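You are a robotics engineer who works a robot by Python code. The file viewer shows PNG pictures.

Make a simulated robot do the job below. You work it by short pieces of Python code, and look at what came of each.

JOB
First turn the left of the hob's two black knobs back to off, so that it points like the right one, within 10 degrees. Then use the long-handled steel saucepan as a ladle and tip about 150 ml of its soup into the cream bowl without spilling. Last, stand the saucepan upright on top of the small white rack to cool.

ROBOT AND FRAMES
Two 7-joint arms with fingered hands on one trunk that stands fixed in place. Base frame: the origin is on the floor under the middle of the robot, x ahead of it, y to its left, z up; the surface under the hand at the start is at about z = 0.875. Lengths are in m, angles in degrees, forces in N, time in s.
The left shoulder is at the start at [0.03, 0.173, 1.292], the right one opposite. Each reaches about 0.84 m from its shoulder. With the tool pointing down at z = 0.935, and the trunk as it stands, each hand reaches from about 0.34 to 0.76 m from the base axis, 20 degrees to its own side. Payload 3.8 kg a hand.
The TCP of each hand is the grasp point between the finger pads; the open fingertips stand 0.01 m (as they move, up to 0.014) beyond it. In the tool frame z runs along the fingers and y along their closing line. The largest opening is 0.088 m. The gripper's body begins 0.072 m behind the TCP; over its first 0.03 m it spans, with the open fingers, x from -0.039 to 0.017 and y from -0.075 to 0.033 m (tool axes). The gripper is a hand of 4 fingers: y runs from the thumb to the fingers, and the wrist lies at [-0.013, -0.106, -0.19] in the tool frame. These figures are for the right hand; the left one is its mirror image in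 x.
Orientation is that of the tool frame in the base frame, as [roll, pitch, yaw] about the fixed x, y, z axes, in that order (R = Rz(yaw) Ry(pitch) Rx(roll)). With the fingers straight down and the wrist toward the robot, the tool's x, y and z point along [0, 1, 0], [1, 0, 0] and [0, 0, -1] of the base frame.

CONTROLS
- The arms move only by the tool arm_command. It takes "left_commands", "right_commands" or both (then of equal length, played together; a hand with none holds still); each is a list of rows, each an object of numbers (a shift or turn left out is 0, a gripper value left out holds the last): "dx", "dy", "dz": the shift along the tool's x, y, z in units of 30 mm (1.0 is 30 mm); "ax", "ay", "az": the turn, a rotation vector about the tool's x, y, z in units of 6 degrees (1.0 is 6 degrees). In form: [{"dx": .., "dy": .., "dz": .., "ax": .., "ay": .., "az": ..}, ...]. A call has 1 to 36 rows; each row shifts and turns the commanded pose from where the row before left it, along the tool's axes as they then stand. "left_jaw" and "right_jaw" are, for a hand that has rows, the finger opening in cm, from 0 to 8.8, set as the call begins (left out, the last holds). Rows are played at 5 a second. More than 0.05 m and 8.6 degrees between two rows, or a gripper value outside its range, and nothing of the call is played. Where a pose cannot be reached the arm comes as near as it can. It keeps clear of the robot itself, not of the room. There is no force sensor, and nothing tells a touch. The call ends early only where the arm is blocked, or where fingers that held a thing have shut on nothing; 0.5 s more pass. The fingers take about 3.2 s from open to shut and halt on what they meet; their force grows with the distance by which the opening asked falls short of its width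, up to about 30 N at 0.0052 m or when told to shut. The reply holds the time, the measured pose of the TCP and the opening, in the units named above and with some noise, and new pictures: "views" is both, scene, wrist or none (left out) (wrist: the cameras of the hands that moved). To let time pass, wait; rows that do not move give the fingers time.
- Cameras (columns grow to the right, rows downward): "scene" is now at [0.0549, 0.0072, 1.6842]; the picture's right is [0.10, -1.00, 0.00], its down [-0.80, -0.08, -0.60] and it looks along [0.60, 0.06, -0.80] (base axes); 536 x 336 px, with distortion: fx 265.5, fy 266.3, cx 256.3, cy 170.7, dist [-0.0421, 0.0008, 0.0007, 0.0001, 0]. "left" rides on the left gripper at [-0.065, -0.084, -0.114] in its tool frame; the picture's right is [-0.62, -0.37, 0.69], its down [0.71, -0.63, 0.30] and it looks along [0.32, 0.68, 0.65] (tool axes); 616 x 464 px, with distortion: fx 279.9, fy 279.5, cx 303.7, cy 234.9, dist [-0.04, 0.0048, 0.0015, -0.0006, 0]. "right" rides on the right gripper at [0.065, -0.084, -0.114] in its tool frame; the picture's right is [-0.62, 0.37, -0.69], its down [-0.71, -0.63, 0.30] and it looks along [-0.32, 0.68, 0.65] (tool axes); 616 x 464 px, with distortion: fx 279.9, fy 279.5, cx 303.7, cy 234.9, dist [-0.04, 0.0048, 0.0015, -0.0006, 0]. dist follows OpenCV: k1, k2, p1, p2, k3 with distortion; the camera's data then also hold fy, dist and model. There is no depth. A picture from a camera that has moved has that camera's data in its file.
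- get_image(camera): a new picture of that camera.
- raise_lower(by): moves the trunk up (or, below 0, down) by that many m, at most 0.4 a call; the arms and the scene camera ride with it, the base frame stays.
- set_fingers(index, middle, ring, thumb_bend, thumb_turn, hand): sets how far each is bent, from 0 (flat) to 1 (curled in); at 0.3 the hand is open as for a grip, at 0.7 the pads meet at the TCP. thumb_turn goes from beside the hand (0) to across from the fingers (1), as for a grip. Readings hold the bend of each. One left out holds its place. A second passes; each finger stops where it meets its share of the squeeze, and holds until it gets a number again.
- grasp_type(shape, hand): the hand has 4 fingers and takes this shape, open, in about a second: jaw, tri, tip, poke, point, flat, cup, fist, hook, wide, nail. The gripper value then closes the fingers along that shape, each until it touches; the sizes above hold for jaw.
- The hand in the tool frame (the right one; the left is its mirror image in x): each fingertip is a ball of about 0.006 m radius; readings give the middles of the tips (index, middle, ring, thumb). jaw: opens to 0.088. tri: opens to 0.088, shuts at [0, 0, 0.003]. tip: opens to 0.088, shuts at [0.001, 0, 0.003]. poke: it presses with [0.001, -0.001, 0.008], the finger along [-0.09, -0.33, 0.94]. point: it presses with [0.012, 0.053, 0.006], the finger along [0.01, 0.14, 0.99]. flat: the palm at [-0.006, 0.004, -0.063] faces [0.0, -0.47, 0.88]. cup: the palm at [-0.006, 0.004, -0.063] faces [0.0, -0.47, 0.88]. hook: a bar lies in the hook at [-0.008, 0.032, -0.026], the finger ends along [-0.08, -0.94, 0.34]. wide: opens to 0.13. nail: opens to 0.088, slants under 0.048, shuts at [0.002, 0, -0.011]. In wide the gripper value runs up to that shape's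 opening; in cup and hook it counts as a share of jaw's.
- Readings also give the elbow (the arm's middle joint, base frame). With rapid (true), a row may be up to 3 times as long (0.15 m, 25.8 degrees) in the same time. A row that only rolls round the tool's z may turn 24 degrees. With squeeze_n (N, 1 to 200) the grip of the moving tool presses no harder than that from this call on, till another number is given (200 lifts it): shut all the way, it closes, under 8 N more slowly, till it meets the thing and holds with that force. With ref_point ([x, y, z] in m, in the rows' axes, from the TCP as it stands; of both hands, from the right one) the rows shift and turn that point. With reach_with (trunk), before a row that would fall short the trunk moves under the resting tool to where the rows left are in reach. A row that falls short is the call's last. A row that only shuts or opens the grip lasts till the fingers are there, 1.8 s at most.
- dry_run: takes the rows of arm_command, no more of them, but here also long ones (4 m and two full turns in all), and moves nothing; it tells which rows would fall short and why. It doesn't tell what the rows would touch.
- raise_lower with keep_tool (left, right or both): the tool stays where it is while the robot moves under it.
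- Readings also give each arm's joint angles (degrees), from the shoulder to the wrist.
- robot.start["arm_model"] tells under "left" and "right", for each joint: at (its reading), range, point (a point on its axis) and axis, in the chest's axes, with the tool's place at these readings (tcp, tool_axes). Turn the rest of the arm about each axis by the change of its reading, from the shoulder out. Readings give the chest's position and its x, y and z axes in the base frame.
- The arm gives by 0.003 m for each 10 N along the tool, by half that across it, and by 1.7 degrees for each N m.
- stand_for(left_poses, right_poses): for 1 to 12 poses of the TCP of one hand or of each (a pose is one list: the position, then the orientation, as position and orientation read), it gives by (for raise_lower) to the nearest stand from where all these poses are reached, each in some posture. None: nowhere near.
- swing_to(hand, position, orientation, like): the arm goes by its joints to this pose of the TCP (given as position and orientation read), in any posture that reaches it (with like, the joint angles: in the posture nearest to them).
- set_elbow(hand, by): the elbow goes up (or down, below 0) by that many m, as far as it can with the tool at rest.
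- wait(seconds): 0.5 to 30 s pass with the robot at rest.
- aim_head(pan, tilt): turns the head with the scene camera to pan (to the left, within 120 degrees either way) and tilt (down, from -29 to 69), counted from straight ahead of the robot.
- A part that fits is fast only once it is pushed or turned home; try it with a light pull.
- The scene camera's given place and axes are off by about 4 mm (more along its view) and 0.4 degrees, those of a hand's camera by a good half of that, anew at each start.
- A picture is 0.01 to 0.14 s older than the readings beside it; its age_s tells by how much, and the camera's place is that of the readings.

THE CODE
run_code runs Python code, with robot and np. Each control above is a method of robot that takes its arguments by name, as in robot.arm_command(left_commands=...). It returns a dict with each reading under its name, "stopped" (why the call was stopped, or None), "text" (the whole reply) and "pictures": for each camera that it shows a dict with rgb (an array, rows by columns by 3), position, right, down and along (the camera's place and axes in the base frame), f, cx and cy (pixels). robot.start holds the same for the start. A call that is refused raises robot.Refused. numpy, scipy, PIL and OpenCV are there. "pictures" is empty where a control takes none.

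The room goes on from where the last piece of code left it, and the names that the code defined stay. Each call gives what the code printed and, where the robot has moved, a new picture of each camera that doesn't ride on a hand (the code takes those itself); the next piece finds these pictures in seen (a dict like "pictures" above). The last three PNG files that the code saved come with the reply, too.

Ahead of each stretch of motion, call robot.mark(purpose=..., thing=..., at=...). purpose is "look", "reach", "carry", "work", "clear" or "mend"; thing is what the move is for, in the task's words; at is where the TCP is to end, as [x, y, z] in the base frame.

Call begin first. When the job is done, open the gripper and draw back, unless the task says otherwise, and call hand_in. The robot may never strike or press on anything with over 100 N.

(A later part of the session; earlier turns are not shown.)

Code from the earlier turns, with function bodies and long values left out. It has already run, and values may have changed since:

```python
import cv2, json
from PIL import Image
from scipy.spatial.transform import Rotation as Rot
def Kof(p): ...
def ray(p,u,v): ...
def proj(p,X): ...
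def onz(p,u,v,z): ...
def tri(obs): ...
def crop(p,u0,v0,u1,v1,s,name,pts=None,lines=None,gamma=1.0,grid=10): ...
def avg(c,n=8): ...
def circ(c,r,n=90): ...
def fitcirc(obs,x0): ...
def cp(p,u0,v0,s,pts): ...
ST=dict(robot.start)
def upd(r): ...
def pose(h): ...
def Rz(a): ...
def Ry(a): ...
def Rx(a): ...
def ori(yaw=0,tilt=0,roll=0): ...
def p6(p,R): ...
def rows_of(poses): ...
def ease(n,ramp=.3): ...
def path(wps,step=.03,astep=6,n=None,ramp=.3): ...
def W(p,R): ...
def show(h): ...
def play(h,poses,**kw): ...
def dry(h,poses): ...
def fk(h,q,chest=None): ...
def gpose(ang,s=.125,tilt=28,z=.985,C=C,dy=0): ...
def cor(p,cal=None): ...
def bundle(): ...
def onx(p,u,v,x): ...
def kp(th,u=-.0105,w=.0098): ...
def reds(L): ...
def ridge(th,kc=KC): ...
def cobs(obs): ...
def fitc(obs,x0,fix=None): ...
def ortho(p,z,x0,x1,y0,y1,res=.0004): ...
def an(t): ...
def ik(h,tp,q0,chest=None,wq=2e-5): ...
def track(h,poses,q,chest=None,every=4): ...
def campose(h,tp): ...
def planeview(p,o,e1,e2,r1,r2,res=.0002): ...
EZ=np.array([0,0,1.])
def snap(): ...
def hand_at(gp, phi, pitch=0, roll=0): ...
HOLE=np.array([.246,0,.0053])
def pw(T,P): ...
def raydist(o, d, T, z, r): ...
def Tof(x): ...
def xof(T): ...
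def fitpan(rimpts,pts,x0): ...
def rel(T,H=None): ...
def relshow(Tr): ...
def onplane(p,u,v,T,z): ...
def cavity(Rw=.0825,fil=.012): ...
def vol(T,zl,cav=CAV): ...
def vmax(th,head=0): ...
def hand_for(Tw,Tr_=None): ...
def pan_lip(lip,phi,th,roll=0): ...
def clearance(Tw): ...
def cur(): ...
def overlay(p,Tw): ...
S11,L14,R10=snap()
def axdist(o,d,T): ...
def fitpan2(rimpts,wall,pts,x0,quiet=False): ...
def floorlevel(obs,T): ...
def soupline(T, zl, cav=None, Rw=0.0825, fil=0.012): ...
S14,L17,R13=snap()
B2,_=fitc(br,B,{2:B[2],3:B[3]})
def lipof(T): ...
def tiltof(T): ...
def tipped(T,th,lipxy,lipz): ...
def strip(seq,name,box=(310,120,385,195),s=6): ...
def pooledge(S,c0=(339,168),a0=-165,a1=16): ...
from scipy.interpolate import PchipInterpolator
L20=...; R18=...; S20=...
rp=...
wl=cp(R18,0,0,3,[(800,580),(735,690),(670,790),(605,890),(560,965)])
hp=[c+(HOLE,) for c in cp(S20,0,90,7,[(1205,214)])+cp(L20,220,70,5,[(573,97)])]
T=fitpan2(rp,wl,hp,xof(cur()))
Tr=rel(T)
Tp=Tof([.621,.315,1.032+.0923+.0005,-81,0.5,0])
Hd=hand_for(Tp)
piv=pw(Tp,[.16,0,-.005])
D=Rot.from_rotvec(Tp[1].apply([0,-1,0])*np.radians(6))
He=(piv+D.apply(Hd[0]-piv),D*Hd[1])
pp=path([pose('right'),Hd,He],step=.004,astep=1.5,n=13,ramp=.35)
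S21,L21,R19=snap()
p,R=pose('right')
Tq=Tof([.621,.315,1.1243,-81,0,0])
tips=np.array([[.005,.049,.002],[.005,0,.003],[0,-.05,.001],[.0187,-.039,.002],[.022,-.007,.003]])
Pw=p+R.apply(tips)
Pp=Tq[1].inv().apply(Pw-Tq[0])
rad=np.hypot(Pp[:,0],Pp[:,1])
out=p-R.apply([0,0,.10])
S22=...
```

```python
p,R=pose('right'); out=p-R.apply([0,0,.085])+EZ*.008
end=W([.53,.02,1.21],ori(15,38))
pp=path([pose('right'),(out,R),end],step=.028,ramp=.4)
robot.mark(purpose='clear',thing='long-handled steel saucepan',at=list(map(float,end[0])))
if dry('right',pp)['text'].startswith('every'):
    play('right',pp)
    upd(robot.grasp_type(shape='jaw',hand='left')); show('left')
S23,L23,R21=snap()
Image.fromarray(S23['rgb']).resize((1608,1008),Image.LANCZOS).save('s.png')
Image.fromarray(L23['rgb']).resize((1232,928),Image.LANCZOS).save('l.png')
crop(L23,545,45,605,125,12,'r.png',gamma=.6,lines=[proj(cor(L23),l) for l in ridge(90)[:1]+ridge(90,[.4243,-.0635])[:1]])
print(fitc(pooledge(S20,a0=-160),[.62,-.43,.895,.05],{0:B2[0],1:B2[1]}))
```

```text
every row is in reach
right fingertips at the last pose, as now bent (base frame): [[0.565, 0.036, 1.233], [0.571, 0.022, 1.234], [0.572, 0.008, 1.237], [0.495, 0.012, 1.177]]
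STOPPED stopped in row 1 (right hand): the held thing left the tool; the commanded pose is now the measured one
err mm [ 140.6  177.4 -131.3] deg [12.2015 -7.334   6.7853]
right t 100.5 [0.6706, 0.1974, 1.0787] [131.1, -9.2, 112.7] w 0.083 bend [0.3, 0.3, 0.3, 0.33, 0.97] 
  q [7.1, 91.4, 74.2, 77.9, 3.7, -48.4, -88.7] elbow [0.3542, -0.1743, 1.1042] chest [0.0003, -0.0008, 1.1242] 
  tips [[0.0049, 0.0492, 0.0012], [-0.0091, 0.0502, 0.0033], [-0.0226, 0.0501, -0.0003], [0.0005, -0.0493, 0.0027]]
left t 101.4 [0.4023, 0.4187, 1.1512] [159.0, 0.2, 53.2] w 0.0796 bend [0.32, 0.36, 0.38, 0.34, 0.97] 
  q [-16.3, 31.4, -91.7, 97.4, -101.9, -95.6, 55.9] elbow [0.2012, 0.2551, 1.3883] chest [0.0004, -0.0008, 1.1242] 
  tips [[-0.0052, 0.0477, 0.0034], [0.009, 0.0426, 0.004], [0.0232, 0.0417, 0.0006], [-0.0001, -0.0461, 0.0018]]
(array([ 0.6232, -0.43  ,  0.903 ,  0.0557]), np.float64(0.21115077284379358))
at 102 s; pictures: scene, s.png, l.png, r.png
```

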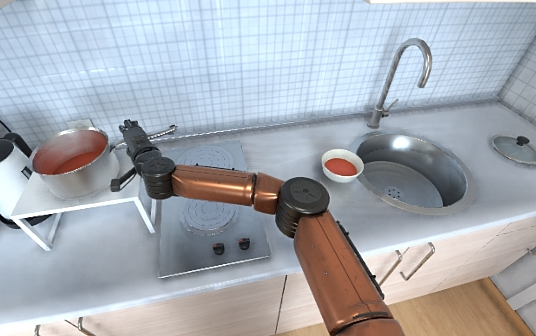

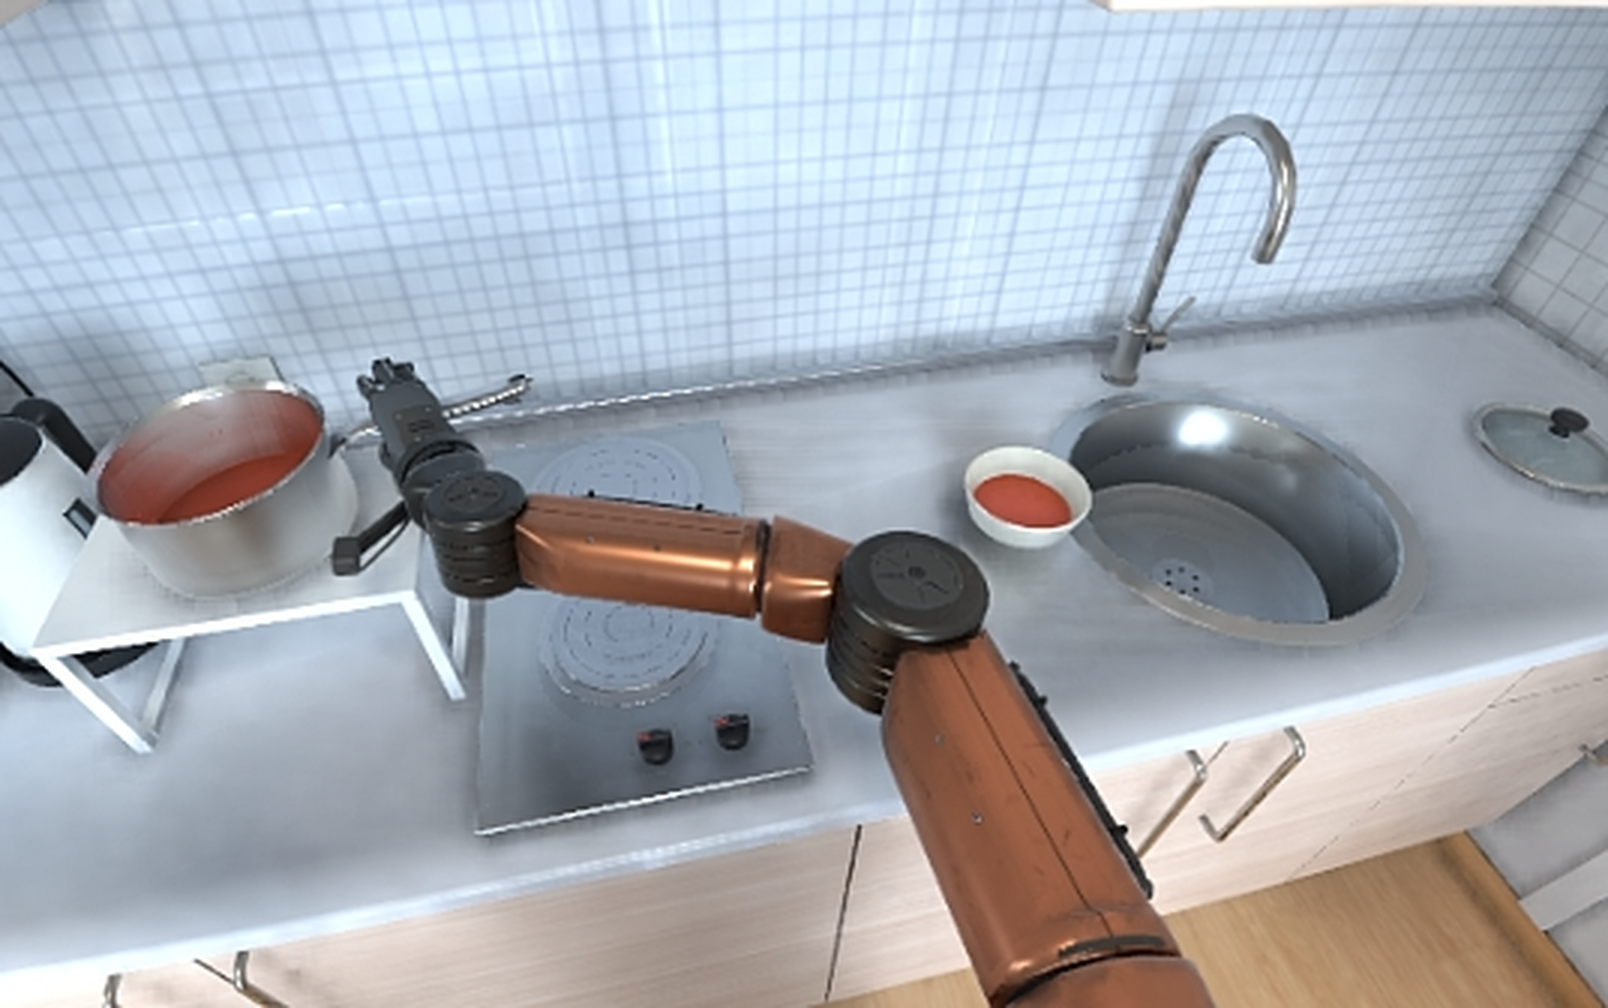

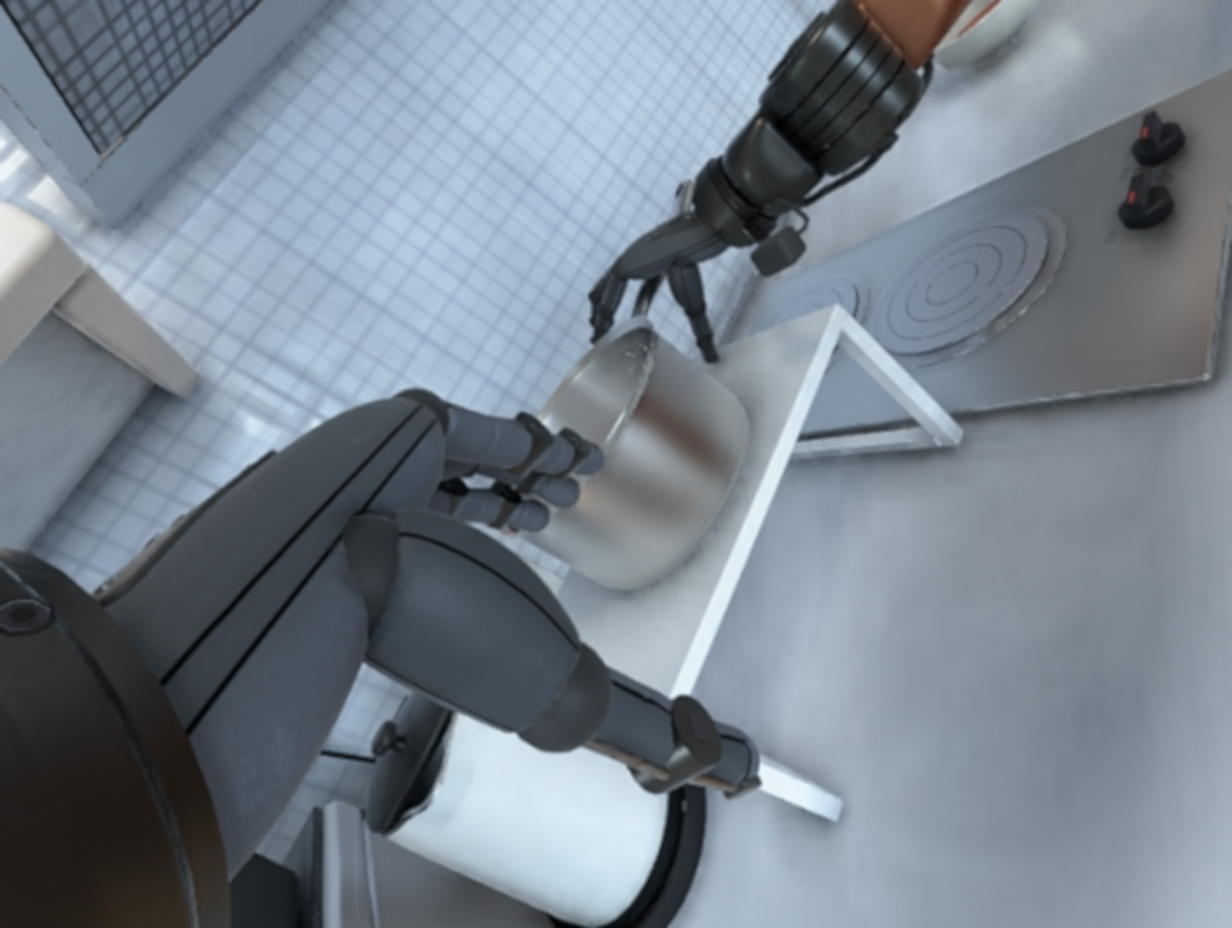

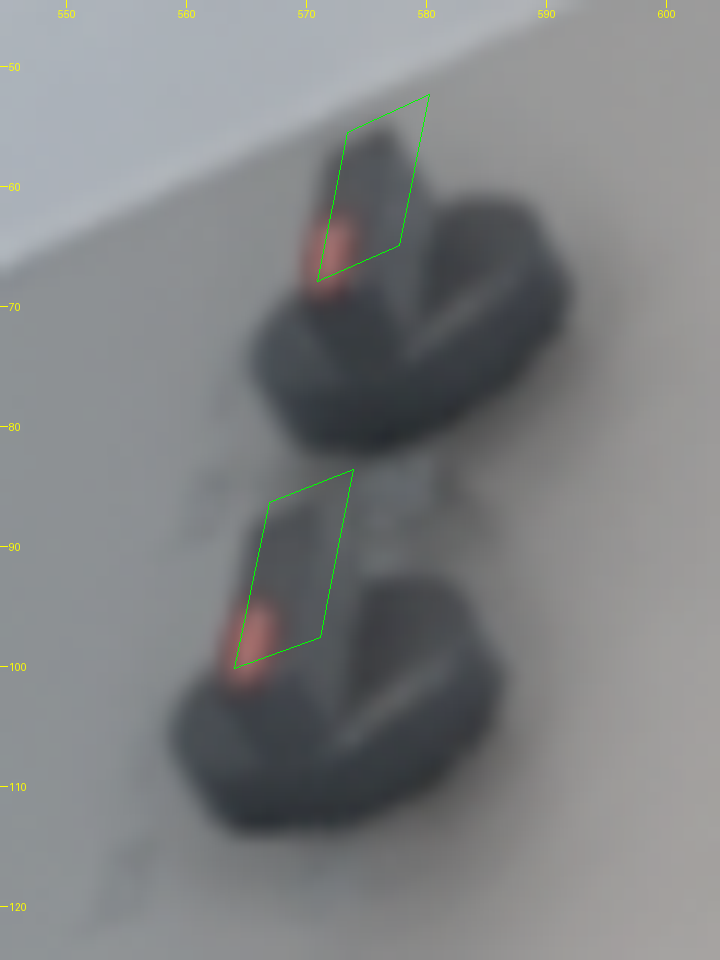

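```python
p,R=pose('right'); out=p-R.apply([0,0,.085])+EZ*.008
pp=path([pose('right'),(out,R),end],step=.028,ramp=.4)
robot.mark(purpose='clear',thing='long-handled steel saucepan',at=list(map(float,end[0])))
play('right',pp)
S24,L24,R22=snap()
Image.fromarray(S24['rgb']).resize((1608,1008),Image.LANCZOS).save('s.png')
Image.fromarray(L24['rgb']).resize((1232,928),Image.LANCZOS).save('l.png')
Image.fromarray(R22['rgb']).resize((1232,928),Image.LANCZOS).save('r.png')
for S in (S23,S24): print(fitc(pooledge(S,a0=-160),[.62,-.43,.895,.05],{0:B2[0],1:B2[1]}))
```

```text
err mm [ 1.2 -0.4 -2.6] deg [ 0.1049 -0.386   0.4   ]
right t 105.3 [0.5312, 0.0196, 1.2074] [141.6, 0.0, 105.4] w 0.0833 bend [0.3, 0.3, 0.3, 0.34, 0.97] 
  q [31.1, 60.9, 92.3, 119.5, 43.3, -73.8, -103.0] elbow [0.2886, -0.3358, 1.2325] chest [0.001, 0.0012, 1.1249] 
  tips [[0.0049, 0.0499, 0.0027], [-0.0091, 0.0502, 0.0044], [-0.0226, 0.0501, -0.0003], [0.0002, -0.0503, 0.0008]]
(array([ 0.6232, -0.43  ,  0.9039,  0.0551]), np.float64(0.22980790983332447))
Traceback (most recent call last):
  File "code52", line 10, in <module>
    for S in (S23,S24): print(fitc(pooledge(S,a0=-160),[.62,-.43,.895,.05],{0:B2[0],1:B2[1]}))
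                                   ~~~~~~~~^^^^^^^^^^^
  File "code43", line 7, in pooledge
    d=np.convolve(np.gradient(g),np.hanning(15),'same'); j=np.where(r_<35)[0][0]; lo=max(j-14,0); i=lo+np.argmax(d[lo:j+8]); out.append((S,float(u[i]),float(v[i])))
                                                           ~~~~~~~~~~~~~~~~~~^^^
IndexError: index 0 is out of bounds for axis 0 with size 0
at 105 s; pictures: scene, s.png, l.png, r.png
```

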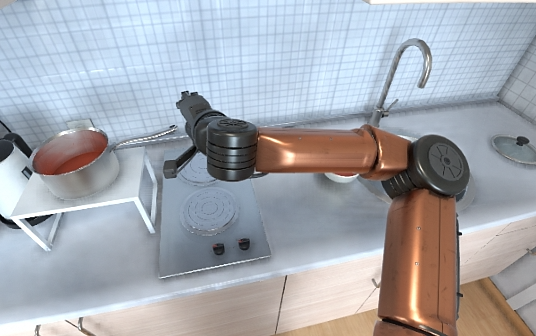

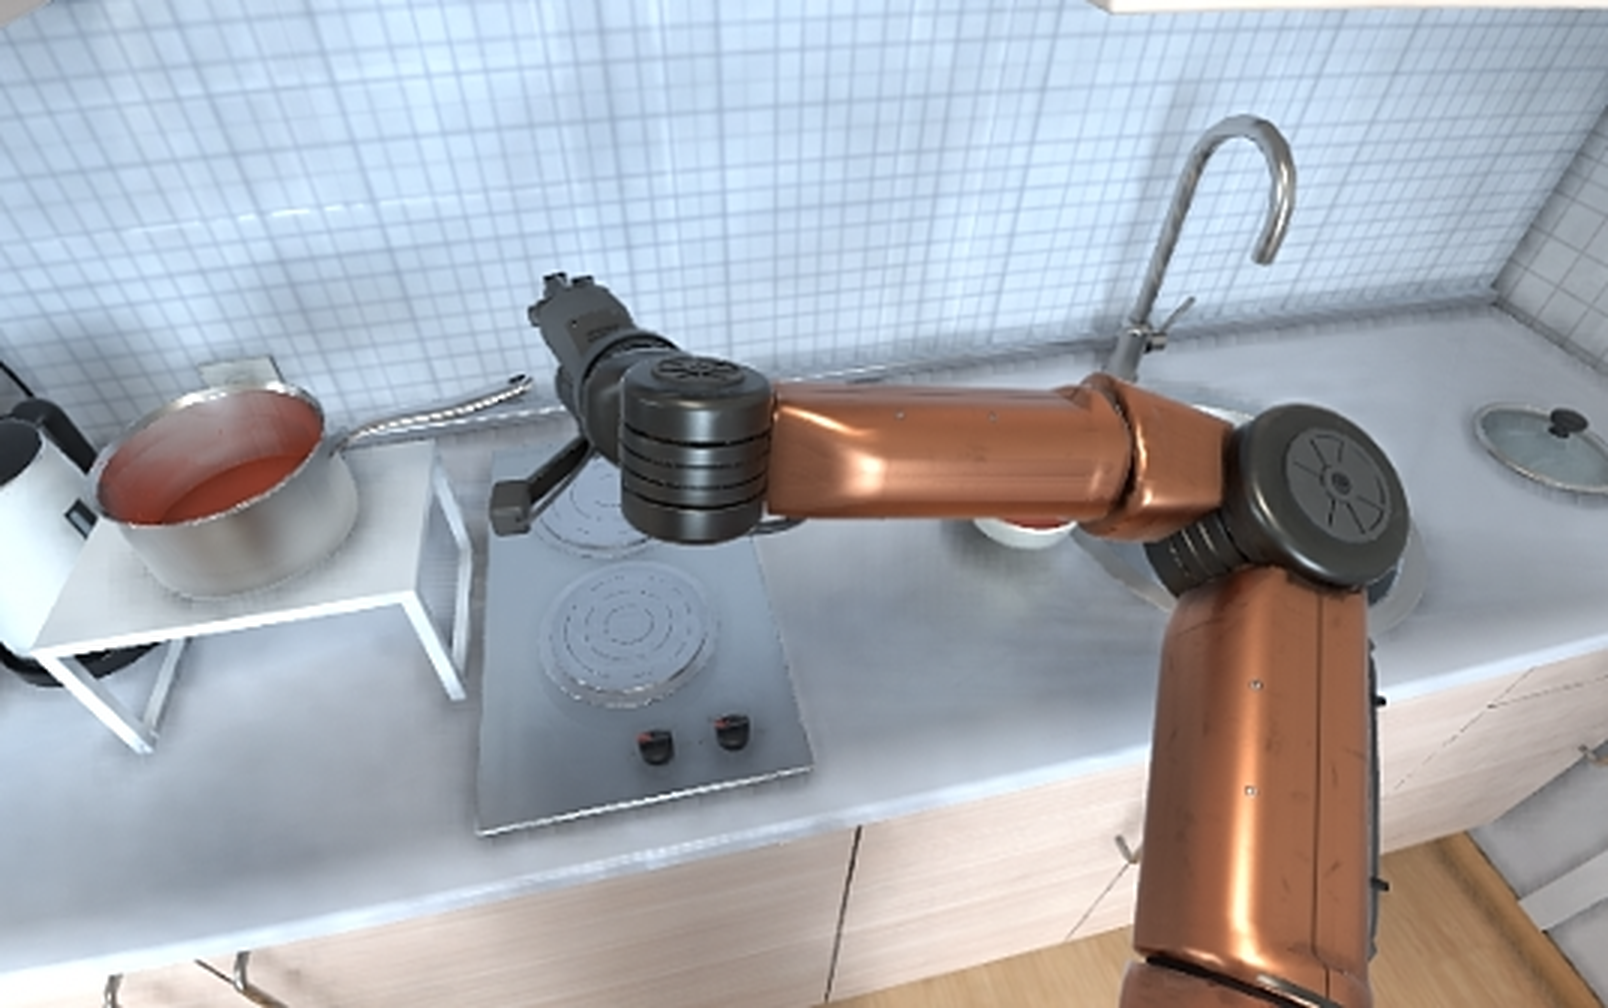

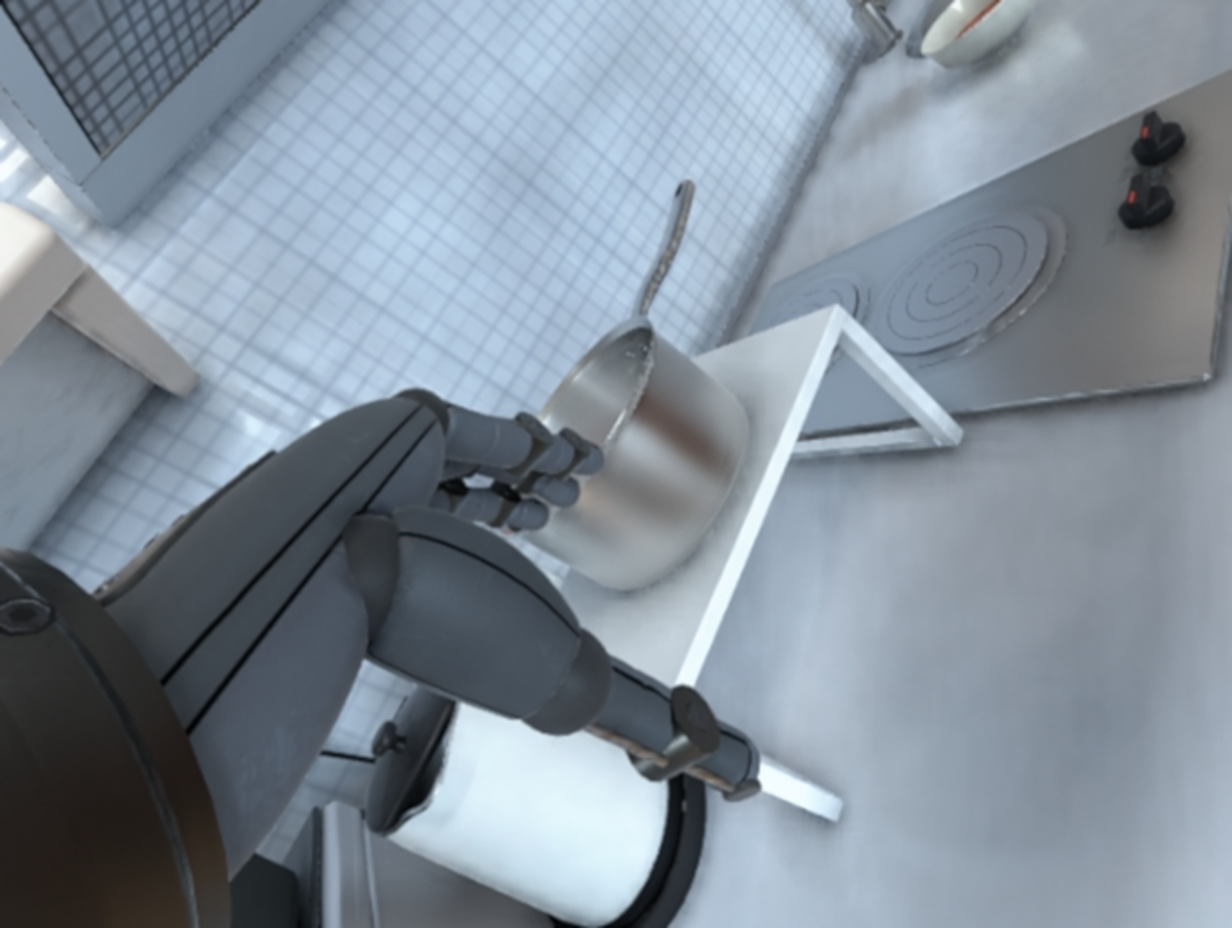

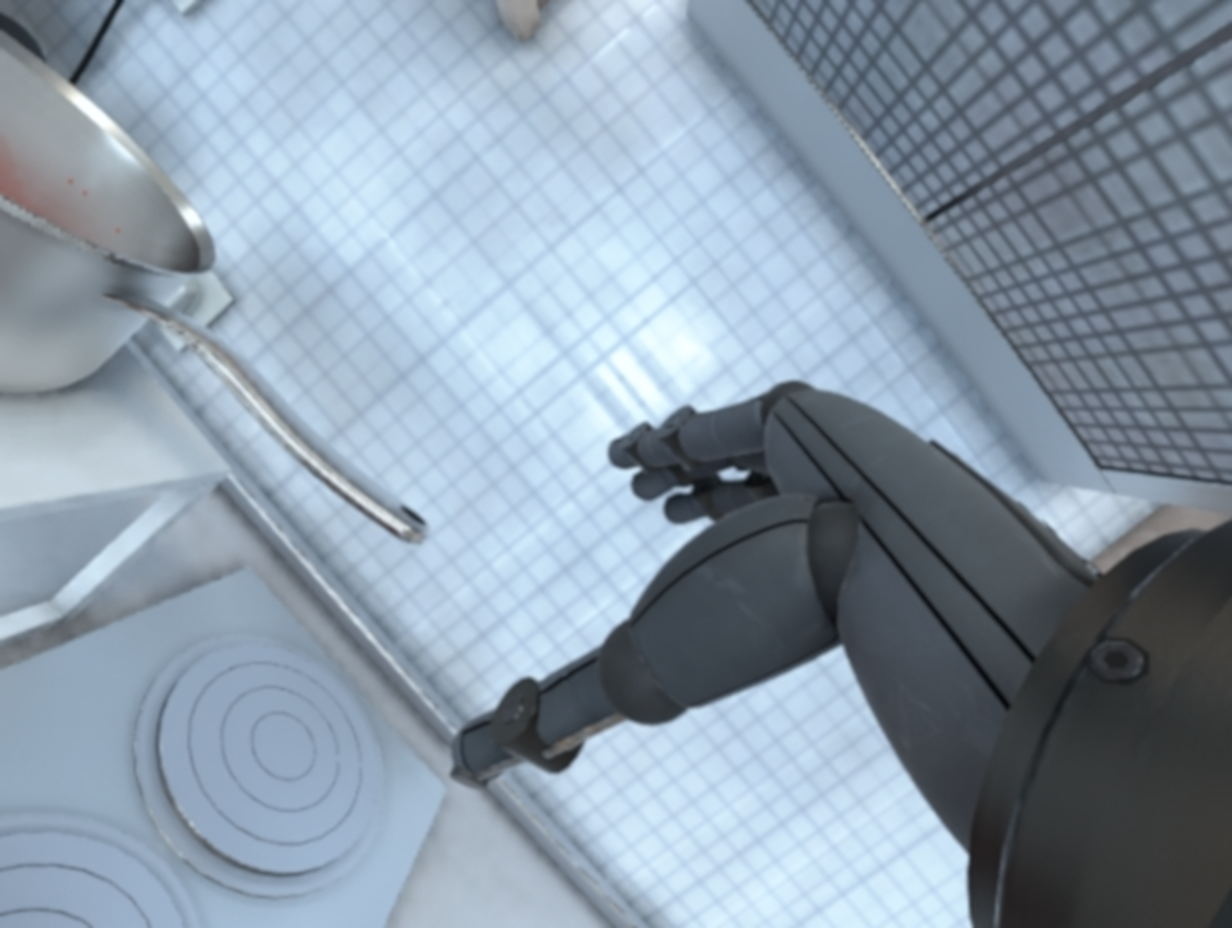

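```python
def shift(Sa_,Sb_):
    box=np.s_[140:188,314:372]; m=np.ones((48,58),np.uint8)
    a=Sa_['rgb'][box].astype(np.float32); b=Sb_['rgb'][box].astype(np.float32)
    m[cv2.dilate(((b[...,0]-b[...,1])>25).astype(np.uint8),np.ones((5,5),np.uint8))>0]=0
    Wm=np.eye(2,3,dtype=np.float32); _,Wm=cv2.findTransformECC(a.mean(2),b.mean(2),Wm,cv2.MOTION_TRANSLATION,(3,100,1e-6),m,1); return Wm[:,2]
d0=shift(S11,S14); print(d0)
for S in (S20,S21,S22,S23):
    d=shift(S11,S); pe=[(S14,u-d[0],v-d[1]) for _,u,v in pooledge(S,a0=-160)]
    z3,r3=fitc(pe,[.62,-.43,.895,.05],{0:B2[0],1:B2[1]})[0][2:]
    zz=np.linspace(.874,z3,200); print(d,round(z3,4),round(r3,4),np.trapezoid(np.pi*PchipInterpolator([.874,.8811,.8967,z3],np.array([0,.0328,.0509,r3])**2)(zz),zz)*1e6)
```

```text
[-0.1946  0.3136]
[ 0.4111 -0.077 ] 0.9022 0.0558 153.62749235503242
[0.0567 0.6567] 0.9029 0.0552 160.1499668007922
[-0.0828  0.5409] 0.9035 0.055 165.34473682798273
[-0.0873  0.5648] 0.9036 0.0549 166.40397310556202
at 105 s; pictures: none, as the robot has not moved
```

Request:
hand_in()

```text
Handed in.
```

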